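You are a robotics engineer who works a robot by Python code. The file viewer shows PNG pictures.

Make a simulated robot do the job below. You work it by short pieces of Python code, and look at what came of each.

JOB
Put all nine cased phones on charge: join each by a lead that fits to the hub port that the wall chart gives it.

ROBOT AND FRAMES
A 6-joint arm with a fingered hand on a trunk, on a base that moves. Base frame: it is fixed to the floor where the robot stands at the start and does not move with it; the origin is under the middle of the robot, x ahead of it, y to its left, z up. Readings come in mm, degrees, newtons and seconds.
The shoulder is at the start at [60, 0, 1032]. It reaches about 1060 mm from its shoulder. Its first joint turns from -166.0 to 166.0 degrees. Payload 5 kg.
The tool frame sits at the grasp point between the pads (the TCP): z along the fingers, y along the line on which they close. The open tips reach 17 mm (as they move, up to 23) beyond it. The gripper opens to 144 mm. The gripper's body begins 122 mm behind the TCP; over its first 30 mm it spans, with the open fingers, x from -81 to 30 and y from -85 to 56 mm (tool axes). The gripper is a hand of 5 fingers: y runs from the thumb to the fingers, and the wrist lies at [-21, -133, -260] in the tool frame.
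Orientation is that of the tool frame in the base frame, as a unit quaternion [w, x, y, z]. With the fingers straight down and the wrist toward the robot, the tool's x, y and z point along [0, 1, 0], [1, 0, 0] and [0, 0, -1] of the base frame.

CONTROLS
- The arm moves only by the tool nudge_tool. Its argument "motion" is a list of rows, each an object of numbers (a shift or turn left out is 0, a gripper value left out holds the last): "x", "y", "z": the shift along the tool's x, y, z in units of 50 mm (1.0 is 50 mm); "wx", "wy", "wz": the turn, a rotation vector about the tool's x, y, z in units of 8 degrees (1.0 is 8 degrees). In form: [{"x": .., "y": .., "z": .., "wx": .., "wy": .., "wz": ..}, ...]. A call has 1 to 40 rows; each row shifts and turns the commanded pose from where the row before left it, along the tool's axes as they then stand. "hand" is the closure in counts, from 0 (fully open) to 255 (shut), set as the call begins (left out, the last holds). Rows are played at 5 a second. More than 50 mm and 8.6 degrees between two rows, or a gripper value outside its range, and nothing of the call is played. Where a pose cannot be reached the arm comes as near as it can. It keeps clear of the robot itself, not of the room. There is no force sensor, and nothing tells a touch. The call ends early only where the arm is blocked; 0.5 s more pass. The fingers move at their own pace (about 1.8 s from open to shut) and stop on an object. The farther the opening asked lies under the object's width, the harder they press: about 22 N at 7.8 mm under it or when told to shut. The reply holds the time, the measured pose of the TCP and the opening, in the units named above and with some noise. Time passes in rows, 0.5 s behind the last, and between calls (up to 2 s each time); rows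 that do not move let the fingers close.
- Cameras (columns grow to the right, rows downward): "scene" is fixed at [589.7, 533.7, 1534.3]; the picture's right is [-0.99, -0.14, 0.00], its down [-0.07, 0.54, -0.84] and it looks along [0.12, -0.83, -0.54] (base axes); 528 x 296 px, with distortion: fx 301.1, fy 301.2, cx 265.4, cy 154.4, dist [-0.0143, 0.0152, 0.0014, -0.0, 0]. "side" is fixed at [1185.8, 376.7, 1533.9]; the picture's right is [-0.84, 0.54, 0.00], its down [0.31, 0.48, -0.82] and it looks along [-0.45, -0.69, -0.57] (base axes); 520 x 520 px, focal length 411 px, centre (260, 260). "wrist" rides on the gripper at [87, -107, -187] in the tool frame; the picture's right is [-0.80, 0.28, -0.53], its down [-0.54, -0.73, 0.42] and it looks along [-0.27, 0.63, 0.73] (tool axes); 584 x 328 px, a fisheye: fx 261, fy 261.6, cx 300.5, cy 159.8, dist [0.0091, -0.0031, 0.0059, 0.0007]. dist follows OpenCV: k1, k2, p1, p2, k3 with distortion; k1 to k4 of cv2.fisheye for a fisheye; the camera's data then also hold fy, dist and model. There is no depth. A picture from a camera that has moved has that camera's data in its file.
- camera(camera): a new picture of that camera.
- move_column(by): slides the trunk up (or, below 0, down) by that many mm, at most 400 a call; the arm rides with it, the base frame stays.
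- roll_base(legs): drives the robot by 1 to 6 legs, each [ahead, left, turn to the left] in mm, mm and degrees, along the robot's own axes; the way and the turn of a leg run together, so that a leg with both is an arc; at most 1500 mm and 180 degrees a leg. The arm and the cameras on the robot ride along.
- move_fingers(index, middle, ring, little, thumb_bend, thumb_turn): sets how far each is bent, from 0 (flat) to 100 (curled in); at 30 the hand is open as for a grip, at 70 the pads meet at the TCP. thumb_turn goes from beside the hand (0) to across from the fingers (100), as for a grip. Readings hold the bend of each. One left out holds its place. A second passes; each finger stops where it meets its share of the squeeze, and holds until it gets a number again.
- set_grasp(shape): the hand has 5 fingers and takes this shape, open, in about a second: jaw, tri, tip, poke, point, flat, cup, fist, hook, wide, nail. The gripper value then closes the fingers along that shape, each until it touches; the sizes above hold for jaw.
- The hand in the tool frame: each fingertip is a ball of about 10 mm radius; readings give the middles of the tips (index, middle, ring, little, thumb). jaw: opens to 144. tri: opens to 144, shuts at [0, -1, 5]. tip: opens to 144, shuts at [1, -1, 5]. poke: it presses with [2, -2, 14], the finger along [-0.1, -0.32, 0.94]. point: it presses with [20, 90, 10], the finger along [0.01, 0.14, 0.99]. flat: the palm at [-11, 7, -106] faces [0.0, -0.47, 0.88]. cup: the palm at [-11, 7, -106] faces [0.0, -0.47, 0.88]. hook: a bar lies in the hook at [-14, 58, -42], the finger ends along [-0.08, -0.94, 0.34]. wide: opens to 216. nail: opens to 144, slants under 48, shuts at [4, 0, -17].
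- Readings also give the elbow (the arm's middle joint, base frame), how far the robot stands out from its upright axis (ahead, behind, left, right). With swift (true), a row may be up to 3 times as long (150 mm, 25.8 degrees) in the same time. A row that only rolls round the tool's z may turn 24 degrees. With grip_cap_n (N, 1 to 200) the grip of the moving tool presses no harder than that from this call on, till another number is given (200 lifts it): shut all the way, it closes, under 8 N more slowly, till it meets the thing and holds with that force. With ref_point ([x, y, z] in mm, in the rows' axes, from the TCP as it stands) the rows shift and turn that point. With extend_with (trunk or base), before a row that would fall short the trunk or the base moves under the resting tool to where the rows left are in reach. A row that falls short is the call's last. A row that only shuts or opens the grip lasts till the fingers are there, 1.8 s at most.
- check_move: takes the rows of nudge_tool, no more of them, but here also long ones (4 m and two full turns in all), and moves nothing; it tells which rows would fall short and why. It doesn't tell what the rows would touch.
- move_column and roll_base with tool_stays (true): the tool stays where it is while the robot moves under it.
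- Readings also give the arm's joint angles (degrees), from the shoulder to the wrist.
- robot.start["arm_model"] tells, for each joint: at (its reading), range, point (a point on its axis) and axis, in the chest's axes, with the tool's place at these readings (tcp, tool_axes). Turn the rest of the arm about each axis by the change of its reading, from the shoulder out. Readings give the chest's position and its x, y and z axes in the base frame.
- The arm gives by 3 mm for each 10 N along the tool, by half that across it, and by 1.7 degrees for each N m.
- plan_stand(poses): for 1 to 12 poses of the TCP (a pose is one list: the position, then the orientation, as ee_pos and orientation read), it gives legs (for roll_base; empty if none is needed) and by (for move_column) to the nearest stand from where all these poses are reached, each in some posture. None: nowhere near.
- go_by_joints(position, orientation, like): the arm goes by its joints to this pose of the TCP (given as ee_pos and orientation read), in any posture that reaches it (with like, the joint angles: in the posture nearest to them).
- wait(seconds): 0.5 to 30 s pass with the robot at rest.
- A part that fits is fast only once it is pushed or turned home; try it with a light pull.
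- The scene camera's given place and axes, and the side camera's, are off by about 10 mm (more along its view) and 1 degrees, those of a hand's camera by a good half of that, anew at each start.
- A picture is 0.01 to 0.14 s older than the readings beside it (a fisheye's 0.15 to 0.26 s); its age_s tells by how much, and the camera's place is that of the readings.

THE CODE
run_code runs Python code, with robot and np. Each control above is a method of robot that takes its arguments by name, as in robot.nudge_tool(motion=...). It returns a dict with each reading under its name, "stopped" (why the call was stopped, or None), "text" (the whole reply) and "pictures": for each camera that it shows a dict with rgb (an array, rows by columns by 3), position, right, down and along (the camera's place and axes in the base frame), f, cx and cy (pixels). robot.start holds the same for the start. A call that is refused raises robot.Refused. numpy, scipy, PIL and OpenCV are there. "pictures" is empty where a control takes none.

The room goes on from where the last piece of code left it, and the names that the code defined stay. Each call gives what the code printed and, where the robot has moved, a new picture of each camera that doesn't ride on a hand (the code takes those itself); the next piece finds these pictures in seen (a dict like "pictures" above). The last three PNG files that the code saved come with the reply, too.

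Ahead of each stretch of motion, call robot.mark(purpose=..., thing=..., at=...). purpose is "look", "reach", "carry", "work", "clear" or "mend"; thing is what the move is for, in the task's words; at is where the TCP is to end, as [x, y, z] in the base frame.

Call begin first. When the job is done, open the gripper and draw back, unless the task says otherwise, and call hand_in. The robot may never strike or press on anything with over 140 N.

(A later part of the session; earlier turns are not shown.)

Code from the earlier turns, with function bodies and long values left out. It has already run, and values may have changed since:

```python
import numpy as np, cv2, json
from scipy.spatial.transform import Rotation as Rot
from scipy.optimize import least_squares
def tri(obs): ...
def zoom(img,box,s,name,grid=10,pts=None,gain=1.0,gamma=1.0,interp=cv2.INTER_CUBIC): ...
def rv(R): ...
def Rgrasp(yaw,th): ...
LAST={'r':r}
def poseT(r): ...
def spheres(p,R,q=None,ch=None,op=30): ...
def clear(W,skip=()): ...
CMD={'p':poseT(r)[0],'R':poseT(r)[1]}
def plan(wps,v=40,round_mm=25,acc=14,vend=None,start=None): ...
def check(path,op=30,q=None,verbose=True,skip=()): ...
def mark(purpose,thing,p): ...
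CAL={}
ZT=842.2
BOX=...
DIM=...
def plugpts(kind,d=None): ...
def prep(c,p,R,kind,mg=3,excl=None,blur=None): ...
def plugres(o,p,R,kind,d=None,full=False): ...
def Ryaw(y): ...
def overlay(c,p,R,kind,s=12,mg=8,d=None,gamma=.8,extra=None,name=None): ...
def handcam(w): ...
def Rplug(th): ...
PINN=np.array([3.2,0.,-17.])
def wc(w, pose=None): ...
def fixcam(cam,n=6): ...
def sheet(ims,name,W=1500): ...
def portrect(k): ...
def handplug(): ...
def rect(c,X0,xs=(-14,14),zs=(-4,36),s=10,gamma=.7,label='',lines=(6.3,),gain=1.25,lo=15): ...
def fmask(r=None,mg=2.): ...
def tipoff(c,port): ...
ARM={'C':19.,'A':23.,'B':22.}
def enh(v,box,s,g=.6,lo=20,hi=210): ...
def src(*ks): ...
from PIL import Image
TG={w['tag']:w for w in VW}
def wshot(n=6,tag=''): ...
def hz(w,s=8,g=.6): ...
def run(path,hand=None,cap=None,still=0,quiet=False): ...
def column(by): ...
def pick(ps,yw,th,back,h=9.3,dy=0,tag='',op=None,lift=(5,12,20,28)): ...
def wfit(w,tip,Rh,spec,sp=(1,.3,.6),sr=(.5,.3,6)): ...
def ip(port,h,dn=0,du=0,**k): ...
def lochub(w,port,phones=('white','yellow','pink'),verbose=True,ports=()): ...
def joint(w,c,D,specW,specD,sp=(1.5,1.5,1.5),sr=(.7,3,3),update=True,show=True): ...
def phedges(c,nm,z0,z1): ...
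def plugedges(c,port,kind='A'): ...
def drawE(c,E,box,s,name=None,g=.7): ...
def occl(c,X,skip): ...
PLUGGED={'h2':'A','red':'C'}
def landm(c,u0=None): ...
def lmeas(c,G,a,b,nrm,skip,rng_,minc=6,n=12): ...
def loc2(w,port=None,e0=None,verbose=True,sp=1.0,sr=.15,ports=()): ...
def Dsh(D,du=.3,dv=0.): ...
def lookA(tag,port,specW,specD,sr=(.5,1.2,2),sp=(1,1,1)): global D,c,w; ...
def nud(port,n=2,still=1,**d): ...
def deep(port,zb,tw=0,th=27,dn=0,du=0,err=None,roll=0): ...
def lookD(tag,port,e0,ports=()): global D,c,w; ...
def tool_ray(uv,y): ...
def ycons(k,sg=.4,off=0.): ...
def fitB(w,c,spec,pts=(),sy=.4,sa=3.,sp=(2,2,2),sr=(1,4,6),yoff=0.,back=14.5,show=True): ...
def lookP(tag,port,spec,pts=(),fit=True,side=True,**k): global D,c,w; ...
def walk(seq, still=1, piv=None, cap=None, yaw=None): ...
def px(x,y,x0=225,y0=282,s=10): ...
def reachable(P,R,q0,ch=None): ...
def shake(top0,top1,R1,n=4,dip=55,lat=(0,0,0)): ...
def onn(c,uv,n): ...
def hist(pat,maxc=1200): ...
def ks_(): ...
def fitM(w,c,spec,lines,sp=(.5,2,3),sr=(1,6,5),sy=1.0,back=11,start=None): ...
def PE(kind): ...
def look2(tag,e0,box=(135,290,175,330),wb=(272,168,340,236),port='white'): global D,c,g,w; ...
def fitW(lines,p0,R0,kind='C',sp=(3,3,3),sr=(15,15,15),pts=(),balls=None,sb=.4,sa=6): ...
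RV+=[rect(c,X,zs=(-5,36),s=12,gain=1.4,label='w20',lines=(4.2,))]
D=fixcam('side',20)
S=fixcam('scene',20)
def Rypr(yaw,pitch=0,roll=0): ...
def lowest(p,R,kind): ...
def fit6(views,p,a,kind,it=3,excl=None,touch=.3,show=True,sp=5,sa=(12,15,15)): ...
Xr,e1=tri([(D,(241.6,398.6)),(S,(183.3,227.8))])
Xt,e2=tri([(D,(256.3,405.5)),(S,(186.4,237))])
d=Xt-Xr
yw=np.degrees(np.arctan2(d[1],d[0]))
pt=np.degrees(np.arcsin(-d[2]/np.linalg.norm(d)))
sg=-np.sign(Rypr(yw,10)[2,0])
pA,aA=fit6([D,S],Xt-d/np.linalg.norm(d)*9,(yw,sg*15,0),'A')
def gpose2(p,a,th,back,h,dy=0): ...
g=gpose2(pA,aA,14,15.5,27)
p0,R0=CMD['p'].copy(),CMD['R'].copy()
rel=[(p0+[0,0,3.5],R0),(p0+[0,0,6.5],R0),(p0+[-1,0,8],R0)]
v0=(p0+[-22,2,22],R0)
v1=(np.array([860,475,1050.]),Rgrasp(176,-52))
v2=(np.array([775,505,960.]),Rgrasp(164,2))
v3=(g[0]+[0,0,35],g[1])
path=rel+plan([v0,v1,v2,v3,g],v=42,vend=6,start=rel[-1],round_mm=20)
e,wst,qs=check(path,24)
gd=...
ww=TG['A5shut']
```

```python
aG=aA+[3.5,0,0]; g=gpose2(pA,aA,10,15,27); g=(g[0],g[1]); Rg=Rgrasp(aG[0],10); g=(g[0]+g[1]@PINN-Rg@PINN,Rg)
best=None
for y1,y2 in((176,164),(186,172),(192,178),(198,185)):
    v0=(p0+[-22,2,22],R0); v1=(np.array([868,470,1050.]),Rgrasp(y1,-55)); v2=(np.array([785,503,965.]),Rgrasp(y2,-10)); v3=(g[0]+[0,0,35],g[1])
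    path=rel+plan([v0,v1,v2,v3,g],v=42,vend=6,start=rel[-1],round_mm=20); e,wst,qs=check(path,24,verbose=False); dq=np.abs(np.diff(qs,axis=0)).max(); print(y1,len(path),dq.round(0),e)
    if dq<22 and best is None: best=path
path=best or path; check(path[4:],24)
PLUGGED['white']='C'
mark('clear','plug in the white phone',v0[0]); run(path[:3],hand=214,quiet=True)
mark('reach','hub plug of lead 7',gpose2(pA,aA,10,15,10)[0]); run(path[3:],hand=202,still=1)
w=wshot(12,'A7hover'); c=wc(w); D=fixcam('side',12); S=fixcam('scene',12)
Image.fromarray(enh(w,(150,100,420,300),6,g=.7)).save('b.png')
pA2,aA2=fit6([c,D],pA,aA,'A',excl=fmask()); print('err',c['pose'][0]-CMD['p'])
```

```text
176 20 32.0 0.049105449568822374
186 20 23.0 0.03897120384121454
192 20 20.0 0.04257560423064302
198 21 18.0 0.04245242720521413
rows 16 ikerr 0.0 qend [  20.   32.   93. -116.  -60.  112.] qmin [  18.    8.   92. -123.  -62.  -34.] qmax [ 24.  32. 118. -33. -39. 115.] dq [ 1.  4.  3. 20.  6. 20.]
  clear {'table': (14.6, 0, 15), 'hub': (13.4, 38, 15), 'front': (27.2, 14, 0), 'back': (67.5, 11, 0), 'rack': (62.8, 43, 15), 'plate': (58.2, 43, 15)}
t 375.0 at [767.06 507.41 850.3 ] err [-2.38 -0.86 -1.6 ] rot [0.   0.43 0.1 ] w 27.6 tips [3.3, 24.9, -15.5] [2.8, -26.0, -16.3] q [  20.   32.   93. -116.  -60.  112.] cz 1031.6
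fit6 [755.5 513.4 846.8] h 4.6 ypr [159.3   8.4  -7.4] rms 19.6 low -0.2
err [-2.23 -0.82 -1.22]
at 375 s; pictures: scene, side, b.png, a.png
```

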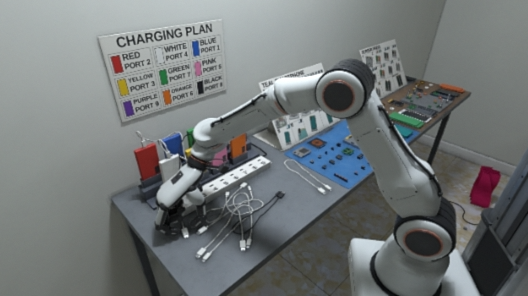

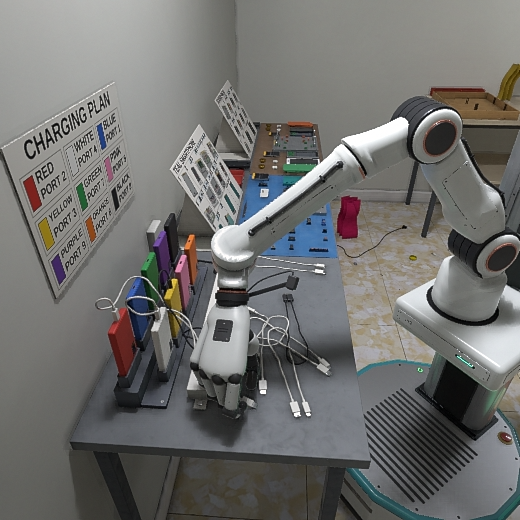

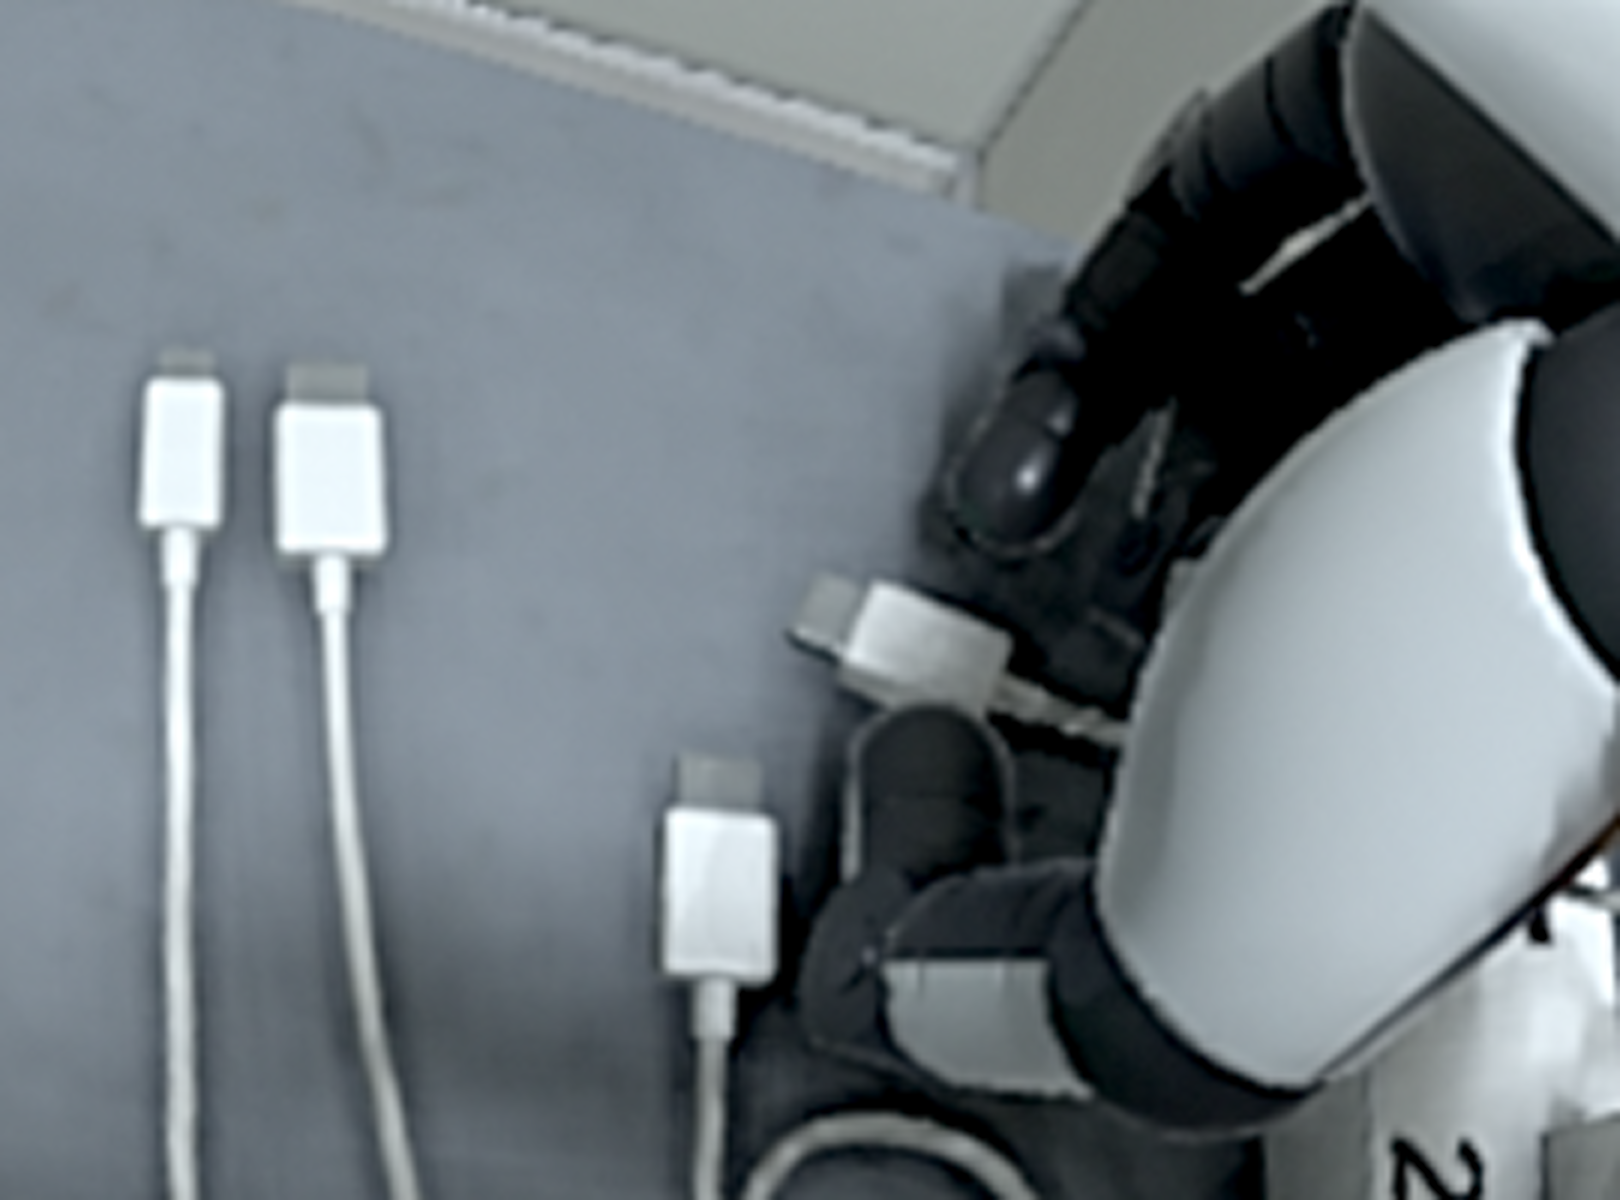

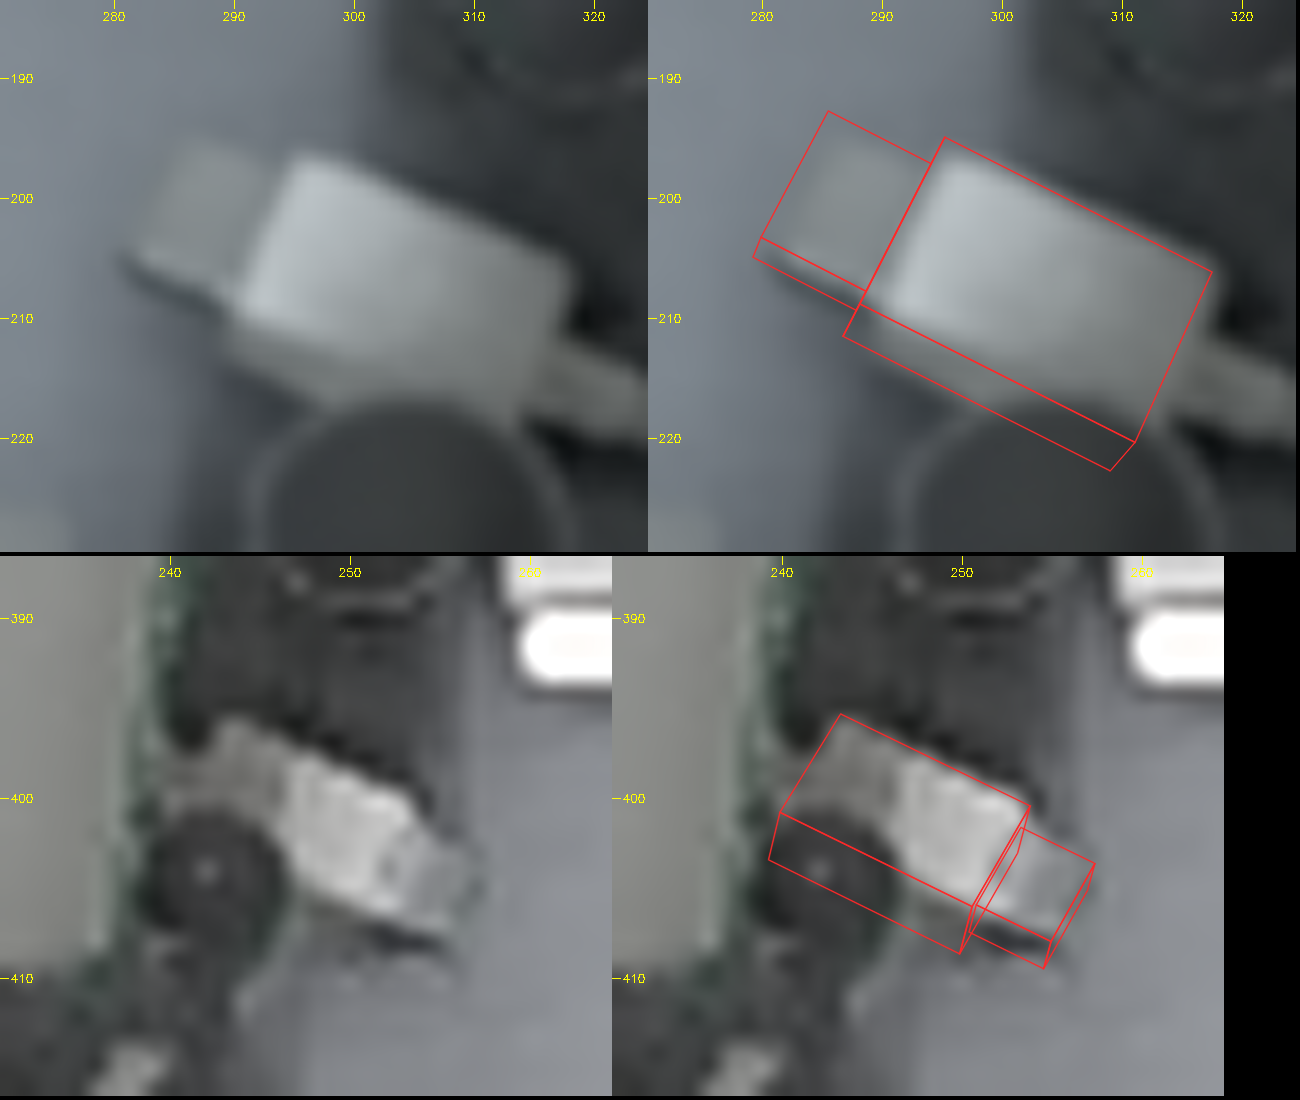

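```python
e=np.array([-3.0,-.6,-1.0])
gp=pA-Rypr(*aA)[:,0]*15; gp[2]=ZT+9.8; gd=(gp-Rg@PINN-e+Rg[:,1]*1.0,Rg)
run(plan([gd],v=7,acc=7,vend=3),still=1); w1=wshot(6,'A7down')
run([],hand=255,cap=5,still=4); w2=wshot(10,'A7shut')
sheet([hz(w1,10),hz(w2,10)],'a.png')
```

```text
t 375.9 at [770.66 510.28 833.7 ] err [-2.04  0.45 -2.  ] rot [0.04 0.32 0.2 ] w 27.5 tips [3.3, 24.9, -15.5] [2.9, -25.7, -18.3] q [  20.   34.   93. -115.  -59.  110.] cz 1031.7
t 377.2 at [769.38 509.31 833.5 ] err [-3.31 -0.52 -2.2 ] rot [0.04 0.32 0.2 ] w 13.0 tips [4.4, 14.1, -16.1] [3.0, -18.9, -18.6] q [  20.   34.   93. -115.  -59.  110.] cz 1031.6
at 377 s; pictures: scene, side, a.png
```

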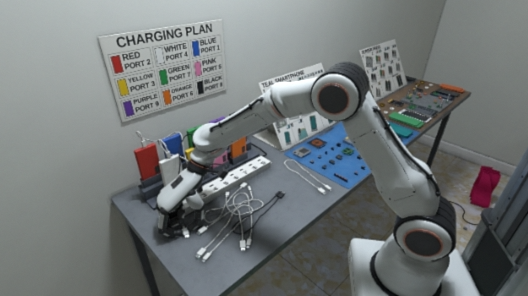

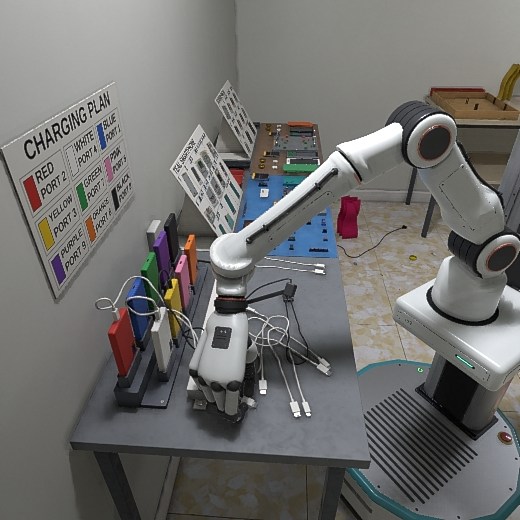

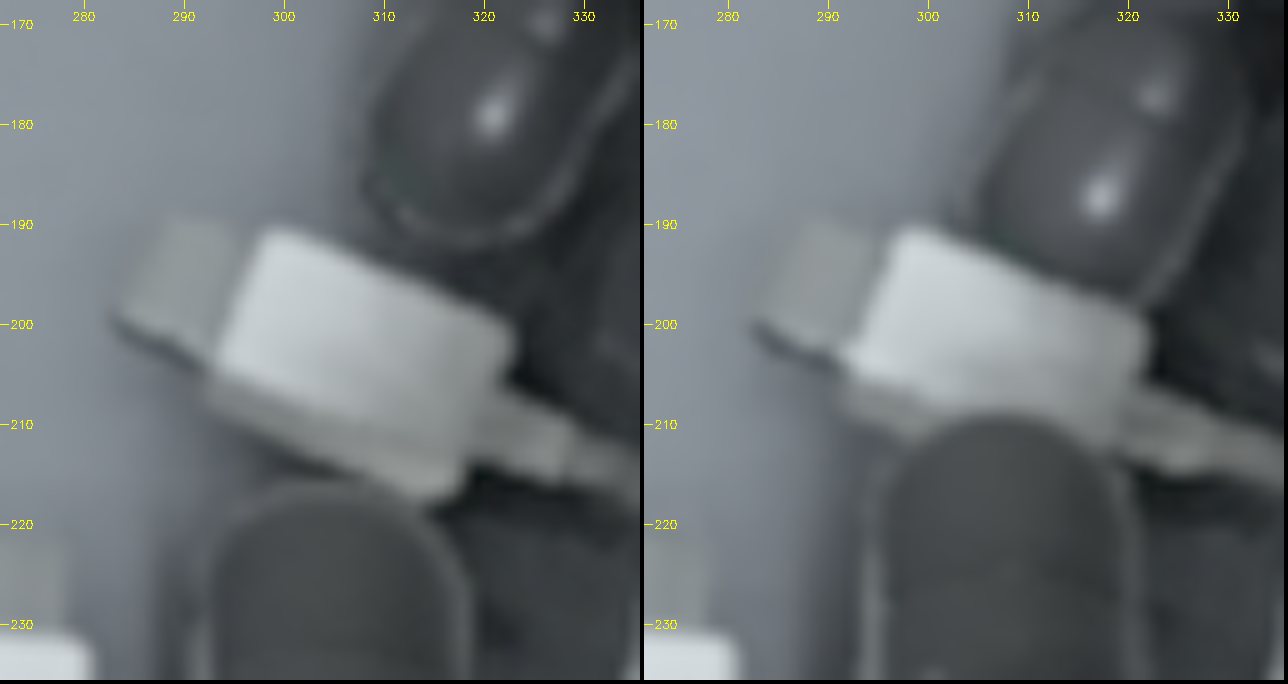

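```python
c=wc(w2); 
pS,aS=fit6([c],pA+[-2,0,0],aA+[4,0,0],'A',excl=fmask(),sa=(6,3,4),sp=2)
P_,Rr=c['pose']; Rp=Rypr(*aS); F=np.diag([1,-1,-1.])
print((Rr.T@Rp).round(2))
Rh=Rr.T@Rp
if Rh[2,2]>0: Rh=Rh@F
HAND=dict(kind='A',R=Rh,tip=Rr.T@(pS+Rp[:,0]*9-P_)); print(HAND['tip'],np.degrees(rv(Rplug(20).T@Rh)).round(1),'pinch',(HAND['tip']-Rh[:,0]*24).round(1))
ERR=np.array([.3,1.,-1.7]); g=ip('h4',12)
p0,R0=CMD['p'].copy(),CMD['R'].copy()
lift=[(p0+[0,0,z],R0) for z in(5,13,24)]
v1=(p0+[-4,0,75],Rgrasp(170,4)); v2=(np.array([800,430,990.]),Rgrasp(190,-35)); v3=(g[0]+[-12,0,60],Rgrasp(184,-64))
path=lift+plan([v1,v2,v3,g],v=40,vend=6,start=lift[-1],round_mm=25); check(path,14); print(g[0])
```

```text
fit6 [755.6 519.5 836.2] h -6.0 ypr [192.9 -36.1 -34.2] rms 23.3 low -25.9
[[ 0.81 -0.17 -0.56]
 [-0.37 -0.89 -0.27]
 [-0.45  0.43 -0.78]]
[23.97  2.76 -3.38] [-25.3 -51.4  13.2] pinch [ 4.5 11.7  7.5]
rows 27 ikerr 986.4 qend [  32.  118.    2.  164. -164.  172.] qmin [  13.    3.    2. -120. -164.  -50.] qmax [ 38. 118. 141. 164. -45. 172.] dq [ 13.  38.  73.  97.  17. 193.]
  clear {'table': (-65.0, 87, 25), 'hub': (-13.0, 14, 26), 'front': (67.0, 68, 0), 'rack': (58.3, 43, 0), 'plate': (47.9, 43, 0)}
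[853.27 330.85 905.63]
at 377 s; pictures: a.png
```

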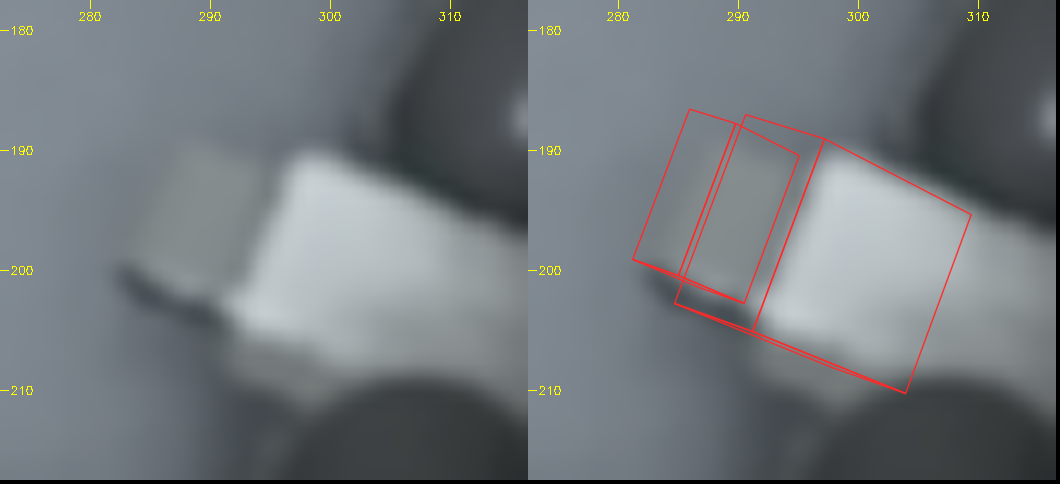

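```python
P_,Rr=c['pose']; ft=np.array(LAST['r']['fingertips']); Bi,Bt=P_+Rr@ft[0],P_+Rr@ft[4]
def CN(kind):
    # corners for a plug whose x points to the tip, y to the thumb side, z to the palm/camera side
    d=DIM[kind]; L,W,H,l,w_,h_=d['L'],d['W']/2-.2,d['H']/2-.2,d['l'],d['w']/2,d['h']/2
    return dict(ff=(0,-W,H),fn=(0,W,H),rf=(-L,-W,H),rn=(-L,W,H),fnb=(0,W,-H),rnb=(-L,W,-H),tf=(l,-w_,h_),tn=(l,w_,h_),tnb=(l,w_,-h_),rl=(-L-8,0,0))
K=CN('A'); Rp=Rypr(*(aA+[4,0,0])); print((Rr.T@Rp).round(2))
pS,RS=fitW([(c,(-40,0,0),(0,0,0),(327,210.8),.5)],pA+[-1.5,0,0],Rp,'A',sp=(3,3,.8),sr=(3,3,8),balls=(Bi,Bt),pts=[(c,K['ff'],(297.4,189.8),.4),(c,K['fn'],(291.8,204.3),.4),(c,K['rf'],(322.6,198.8),.5),(c,K['tn'],(282.6,199),.5),(c,K['tf'],(287,188.7),.7),(c,K['fnb'],(291.2,209),.6)])
def sethand(p,R,kind,pose):
    global HAND
    P_,Rr=pose; Rh=Rr.T@R
    if Rh[2,2]>0: Rh=Rh@np.diag([1,-1,-1.])
    HAND=dict(kind=kind,R=Rh,tip=Rr.T@(p+R[:,0]*DIM[kind]['l']-P_)); print('tip',HAND['tip'].round(2),'rot',np.degrees(rv(Rplug(20).T@Rh)).round(1),'pinch',(HAND['tip']-Rh[:,0]*ARM[kind]).round(1))
sethand(pS,RS,'A',c['pose']); sheet([overlay(c,pS,RS,'A',s=14)],'a.png',1700)
g=ip('h4',12); v3=(g[0]+[-12,0,60],Rgrasp(184,-64))
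path=lift+plan([v1,v2,v3,g],v=40,vend=6,start=lift[-1],round_mm=25); check(path,14); print(g[0])
```

```text
[[ 0.94 -0.02  0.33]
 [-0.01 -1.   -0.04]
 [ 0.34  0.03 -0.94]]
v [ 1.2 -1.5  0.7 -2.5 -3.  -1.4] sd [0.3 0.3 0.6 2.  1.8 1.1] res [ 0.1  0.2  0.2  0.5 -0.2 -0.   0.5 -0.4  1.4 -0.1 -0.2 -0.9 -1.5  0.7 -0.5  0.8]
tip [25.67 -1.78 -6.99] rot [-0.2  3.1 -0.8] pinch [  4.5  -2.1 -16. ]
rows 19 ikerr 0.0 qend [ 34.  18. 129. -35. -55. -36.] qmin [  19.    5.   92. -120.  -62.  -36.] qmax [ 36.  34. 129. -35. -44. 113.] dq [ 2.  5.  4. 14.  4. 17.]
  clear {'table': (3.4, 0, 0), 'hub': (4.0, 39, 0), 'front': (56.1, 0, 18), 'rack': (50.1, 0, 18), 'plate': (47.9, 43, 0)}
[881.4  340.63 906.55]
at 377 s; pictures: a.png
```

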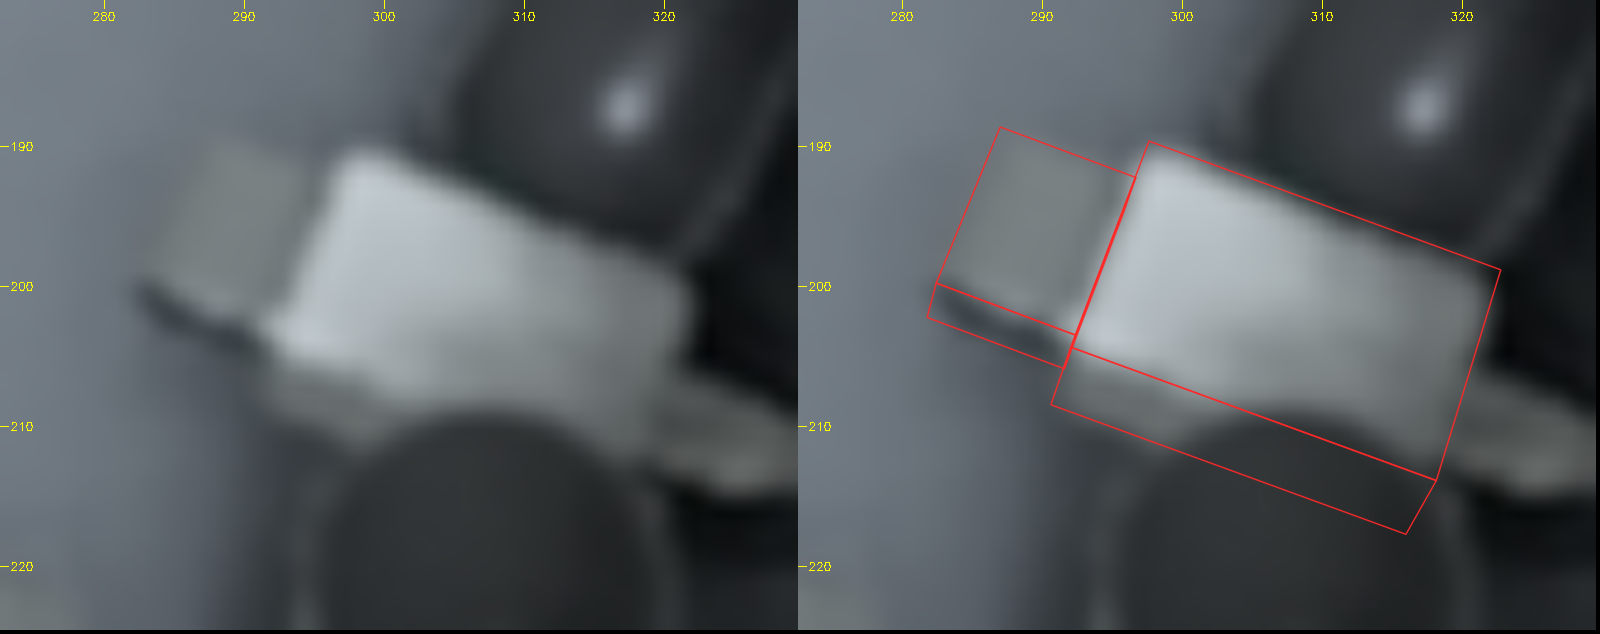

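```python
mark('carry','hub plug of lead 7 to port 4',ip('h4',0)[0])
run(path,cap=16,still=1)
w=wshot(14,'h4hover'); c=loc2(w,'h4',e0=ERR); D=fixcam('side',14); tipoff(c,'h4')
P_,Rr=c['pose']; ph,Rh=handplug()
sheet([overlay(c,P_+Rr@ph,Rr@Rh,'A',s=12,mg=12,extra=[portrect('h4')]),overlay(Dsh(D),P_+Rr@ph,Rr@Rh,'A',s=18,mg=8,extra=[portrect('h4')])],'a.png',1900)
Image.fromarray(enh(w,(0,0,584,328),3,g=.7)).save('b.png')
```

```text
t 382.2 at [878.88 340.15 903.9 ] err [-2.52 -0.48 -2.65] rot [0.11 0.58 0.09] w 10.3 tips [3.4, 13.9, -15.9] [3.1, -16.5, -18.4] q [ 34.  19. 129. -35. -54. -36.] cz 1031.6
loc-cmd [-1.75 -0.12 -1.38] [0.13 0.22 0.23] read-cmd [-1.93 -0.18 -2.15] sd [0.44 0.27 0.15] {'greenT': 0.5, 'whiteL0': 0.4, 'yellowR0': -0.1, 'pinkL0': -0.1, 'pinkL1': -0.2, 'h2bN': -0.6, 'h3bF': -0.1, 'h3bN': 0.5, 'hub180': -0.1, 'hub260': -0.0, 'hub340': -0.0, 'hub420': 0.0} {}
tip-socket [-2.12 -1.14 12.38] lat 0.07 along -2.41 plug rot [0.1 0.2 0.2]
at 382 s; pictures: scene, side, a.png, b.png
```

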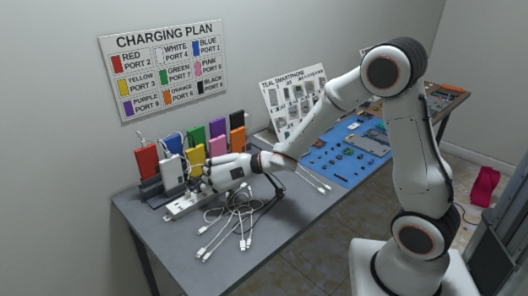

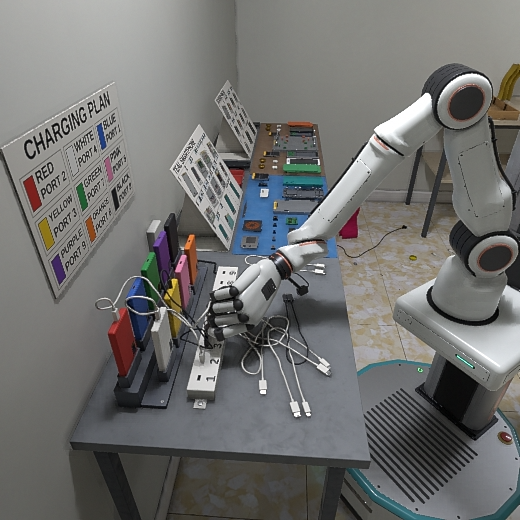

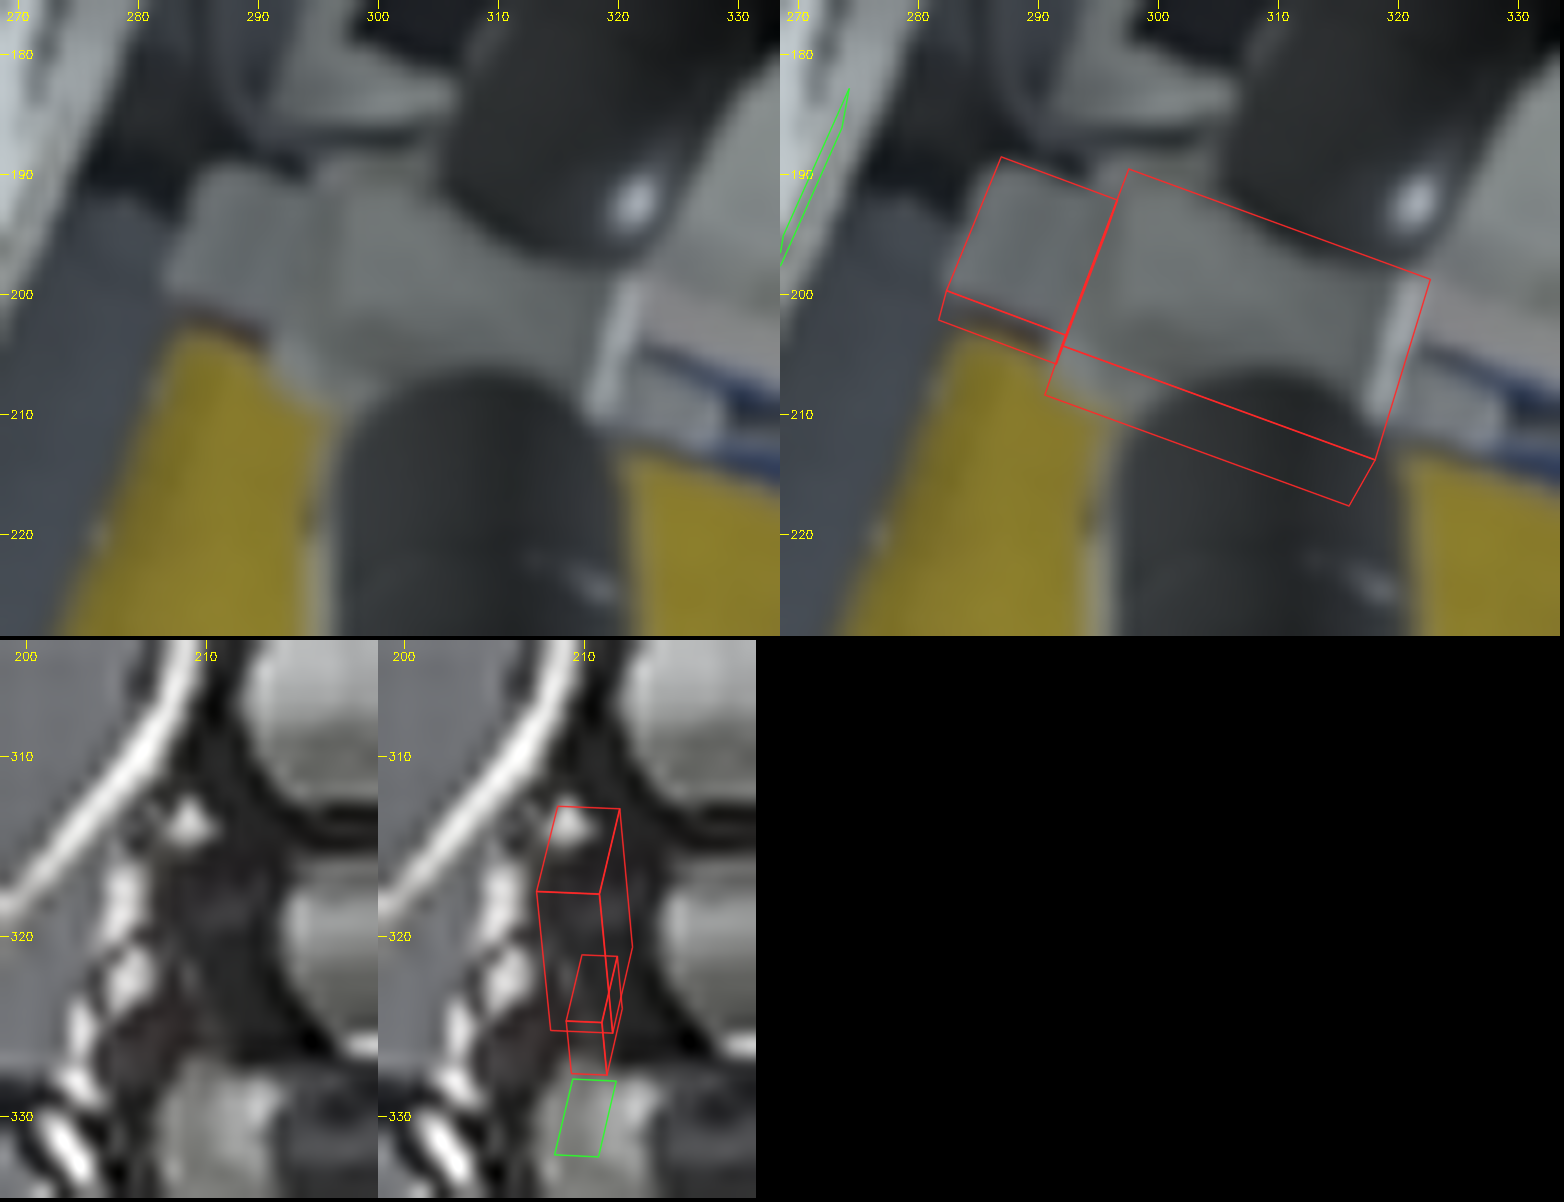

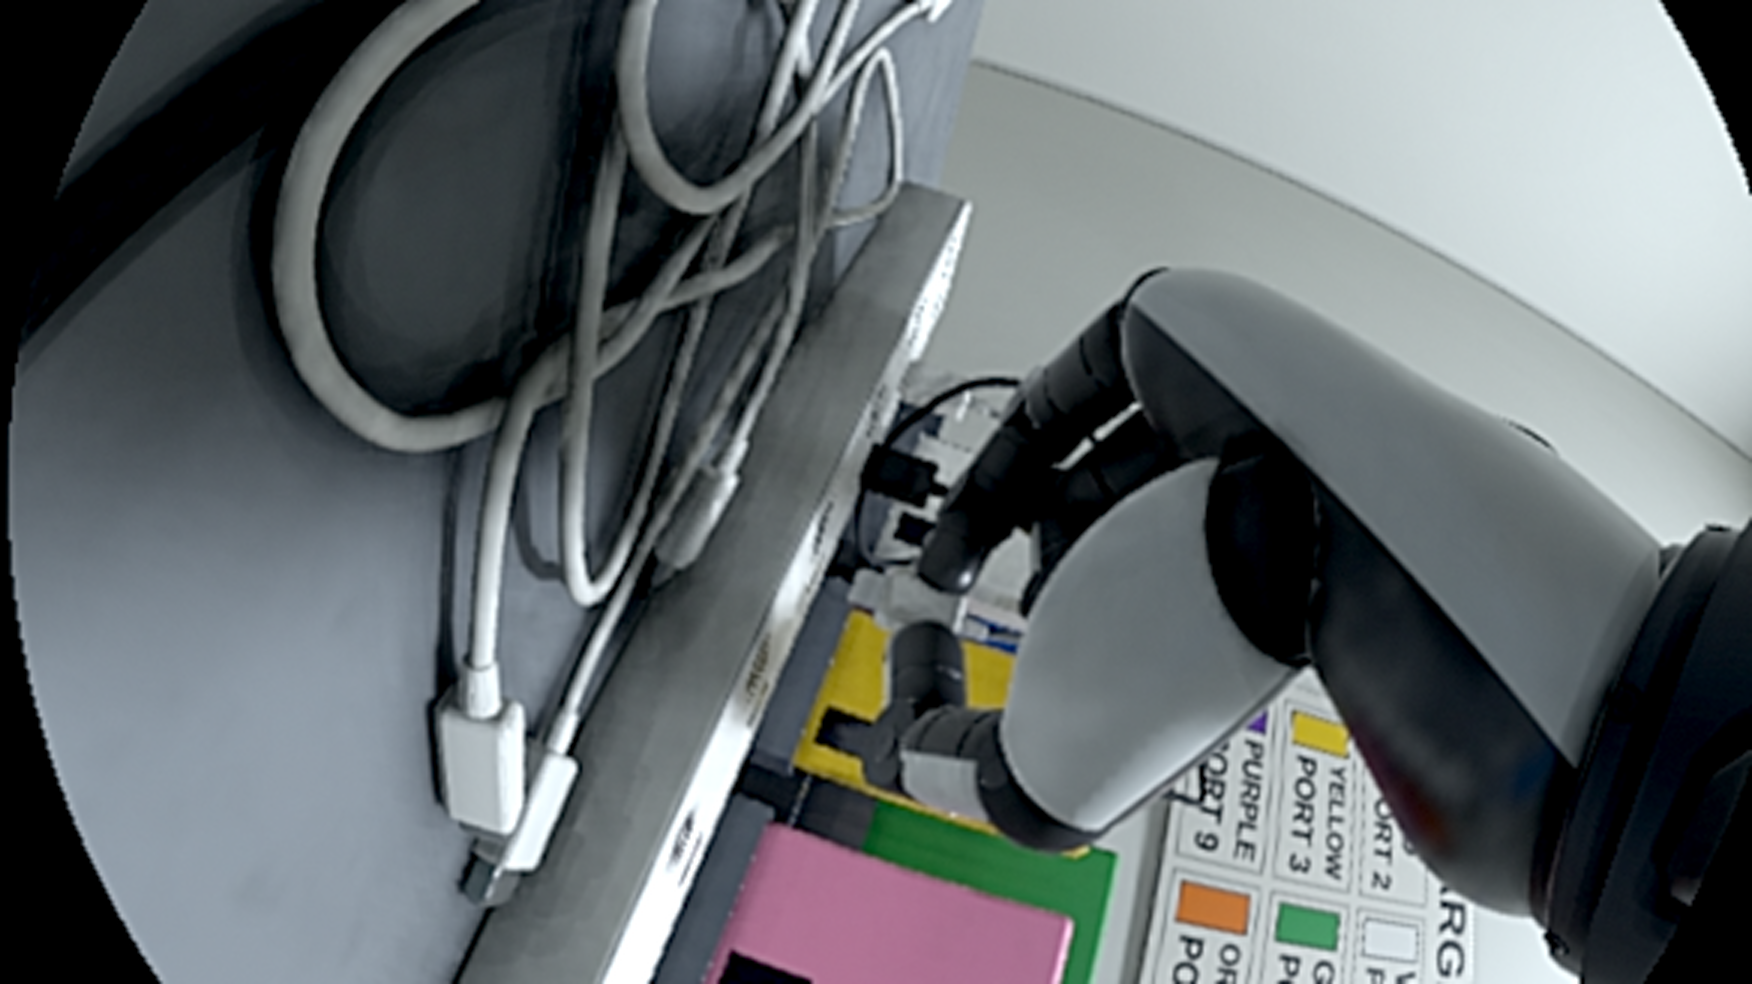

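```python
print(c['position'],clear(spheres(*ip('h4',-11),None,None,14)))
H0=dict(HAND)
hc=handcam(w); gg=dict(hc); gg['avg']=np.clip((hc['avg']-25)*1.8,0,255)
im0=zoom(gg['avg'],(276,180,334,220),22,None,gamma=1.,grid=5)
im=fitB(w,c,[('mF',0.15,0.85,1),('mN',0.2,0.85,0),('mE',0.15,0.85,1),('bN',0.8,0.94,0),('bR',0.15,0.7,0)],back=13.5,sp=(1.5,1.5,1),sr=(.7,6,3),sa=4,yoff=.3)
tipoff(c,'h4'); sheet([im0,im],'a.png',1900)
```

```text
[666.7  225.42 897.08] {'table': (13.2, 76), 'wall': (204.1, 0), 'hub': (-1.0, 14), 'front': (56.1, 0), 'back': (114.1, 0), 'rack': (47.1, 0), 'sign': (258.6, 74), 'sock': (272.4, 14), 'plate': (35.9, 0)}
fit [ 0.34 -0.49  0.11  0.2   0.05  1.83  0.24] sd [0.1  0.32 0.62 0.69 2.58 1.21] [{'mF': (7, -0.19), 'mN': (6, -0.25), 'mE': (7, 0.17), 'bN': (4, 0.16), 'bR': (6, 0.21)}] extra [-1.5  0.3] tip [26.   -2.   -6.94] rot [0.1 3.1 1. ]
tip-socket [-2.21 -1.36 12.06] lat -0.07 along -2.6 plug rot [-1.7  0.2  0. ]
at 382 s; pictures: a.png
```

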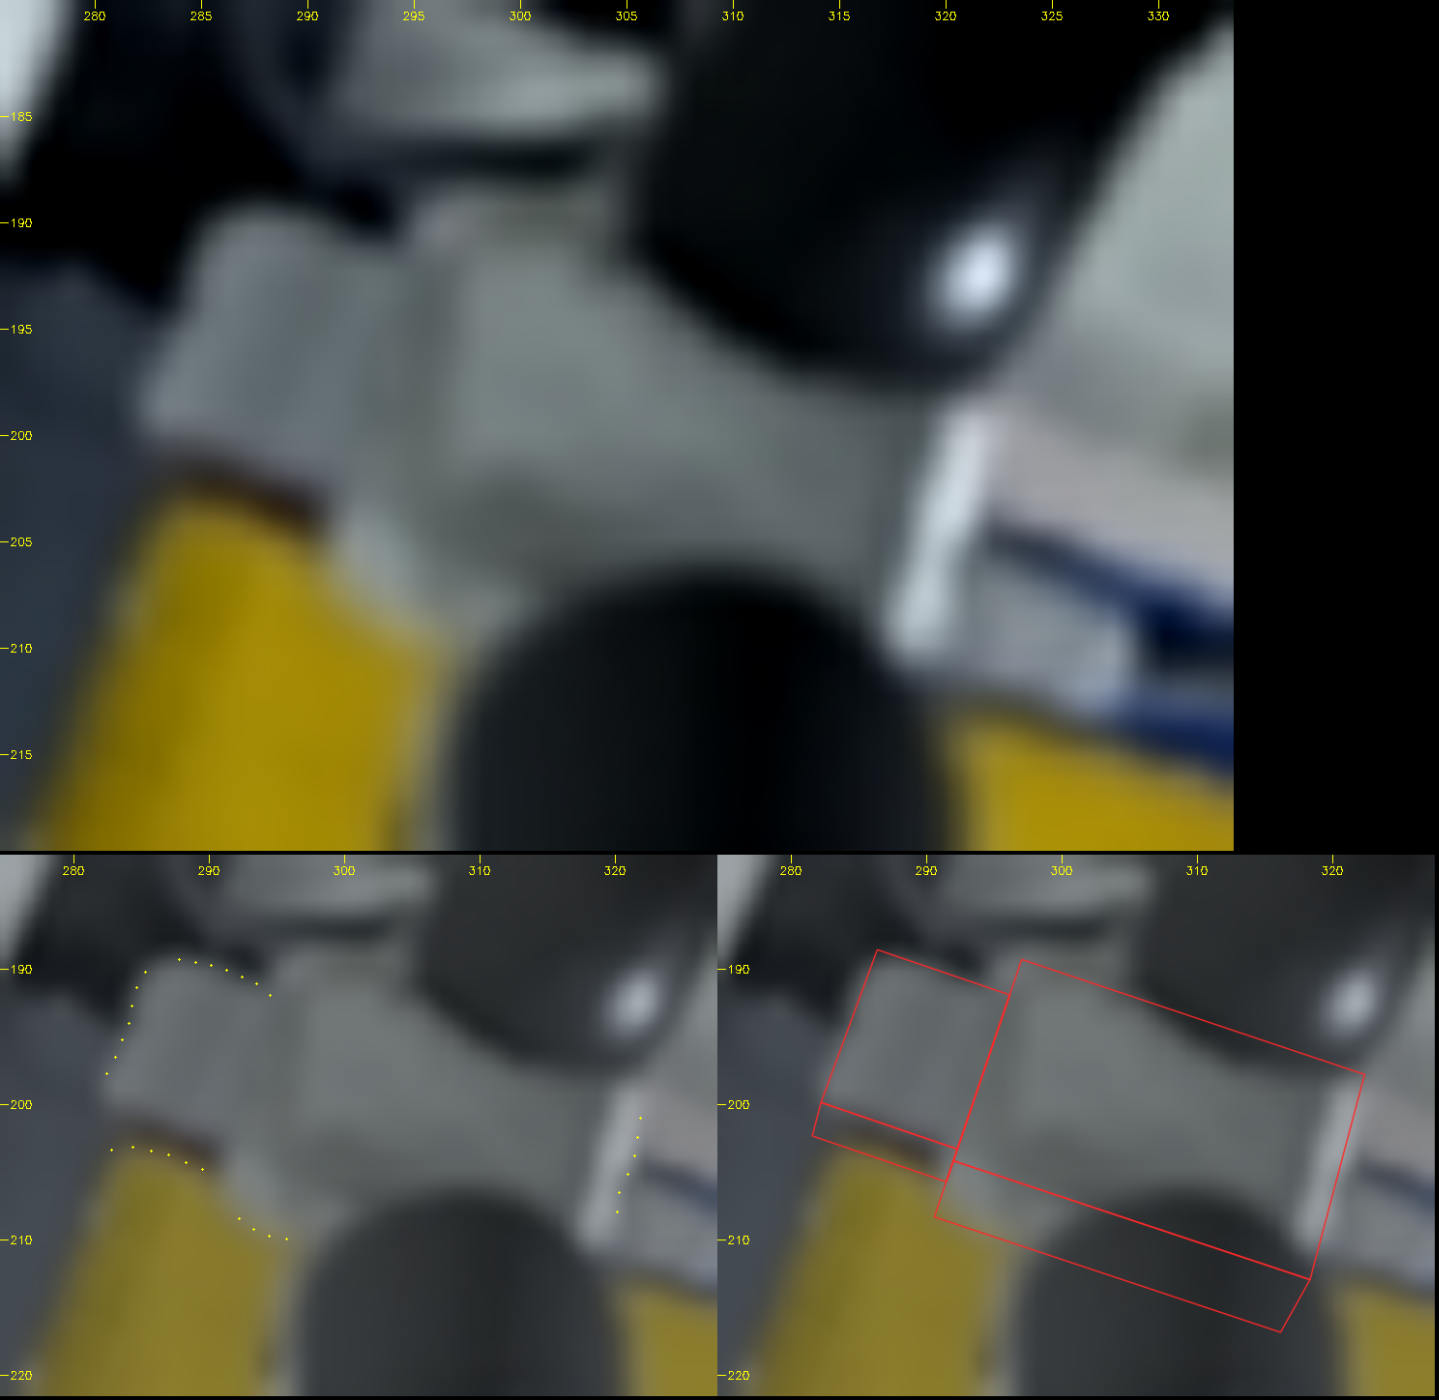

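```python
HAND['tip']=HAND['tip']+np.array([0,.3,.55]); ARM['A']=23.
ERR=np.array([-1.6,-.1,-1.3])
run(plan([ip('h4',1.6)],v=7,acc=5,vend=3),still=1,quiet=True)
def lookH(tag,port,e0=None,zs=(-5,36)):
    global w,c
    w=wshot(16,tag); c=loc2(w,port,e0=ERR if e0 is None else np.array(e0,float),verbose=False); ft=np.array(LAST['r']['fingertips']); P_,Rr=c['pose']
    print(tag,'err',c['err'].round(2),'sd',c['sd'].round(2),'read',(poseT(LAST['r'])[0]-CMD['p']).round(1),'w',LAST['r']['gripper_width'],ft[0],ft[4],'balls',(ft[[0,4]]@Rr.T+P_-CAL['X'][port]).round(1).tolist()); o=tipoff(c,port)
    k=HAND['kind']; RV.append(rect(c,CAL['X'][port],zs=zs,s=13,gain=1.6,label=tag,lines={'C':(4.2,),'A':(6.3,),'B':(2.4,)}[k])); ph,Rh=handplug()
    ov=overlay(c,P_+Rr@ph,Rr@Rh,k,s=11,mg=7,extra=[portrect(port)],gamma=.7)
    sheet(RV[-3:]+[ov[:,ov.shape[1]//2:]],'a.png',1900); return o
RV=[]; lookH('h4a','h4')
```

```text
h4a err [-3.12 -0.04  1.07] sd [0.43 0.29 0.15] read [-1.2 -0.3 -1.3] w 10.4 [  3.4  13.9 -15.9] [  3.1 -16.5 -18.4] balls [[-1.4, 15.1, 28.9], [-3.5, -15.3, 29.5]]
tip-socket [-1.6   0.06  4.03] lat 0.86 along -1.35 plug rot [0.3 0.2 0.4]
at 383 s; pictures: scene, side, a.png
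```

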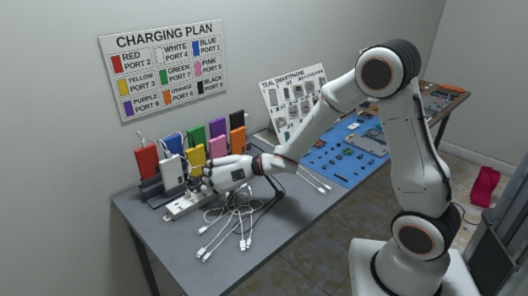

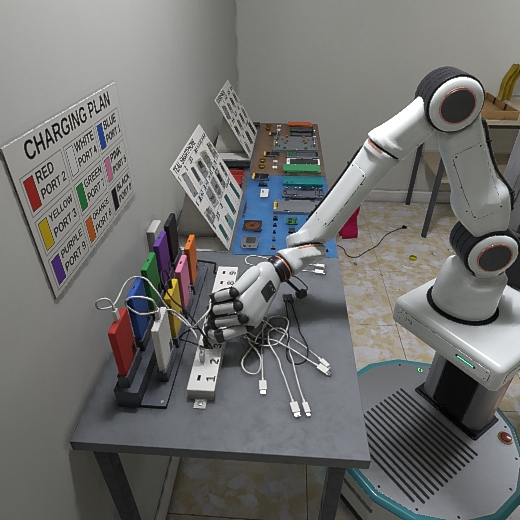

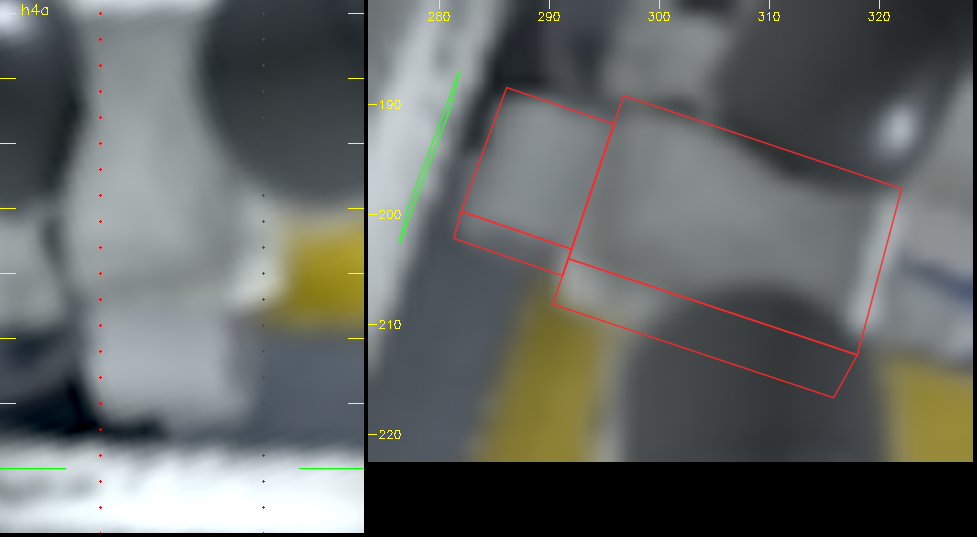

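```python
D=fixcam('side',20); S=fixcam('scene',20)
sheet([zoom(D['avg'],(180,295,245,365),13,None,gamma=.6),zoom(S['avg'],(178,160,238,210),14,None,gamma=.6)],'a.png',1900)
Image.fromarray(zoom(w['avg'],(260,110,400,230),11,None,gamma=.5)).save('b.png')
P_,Rr=c['pose']; W=spheres(P_,Rr,None,None,10); X3=CAL['X']['h3']; print((W[:8,:3]-X3).round(1))
```

```text
[[ -1.3 -27.7  28.7]
 [ -8.4 -16.8  33.4]
 [-15.5  -5.9  38. ]
 [-15.5  -5.9  38. ]
 [-22.6   4.   41.9]
 [-29.8  13.9  45.8]
 [-29.8  13.9  45.8]
 [-44.7  11.3  49.1]]
at 383 s; pictures: a.png, b.png
```

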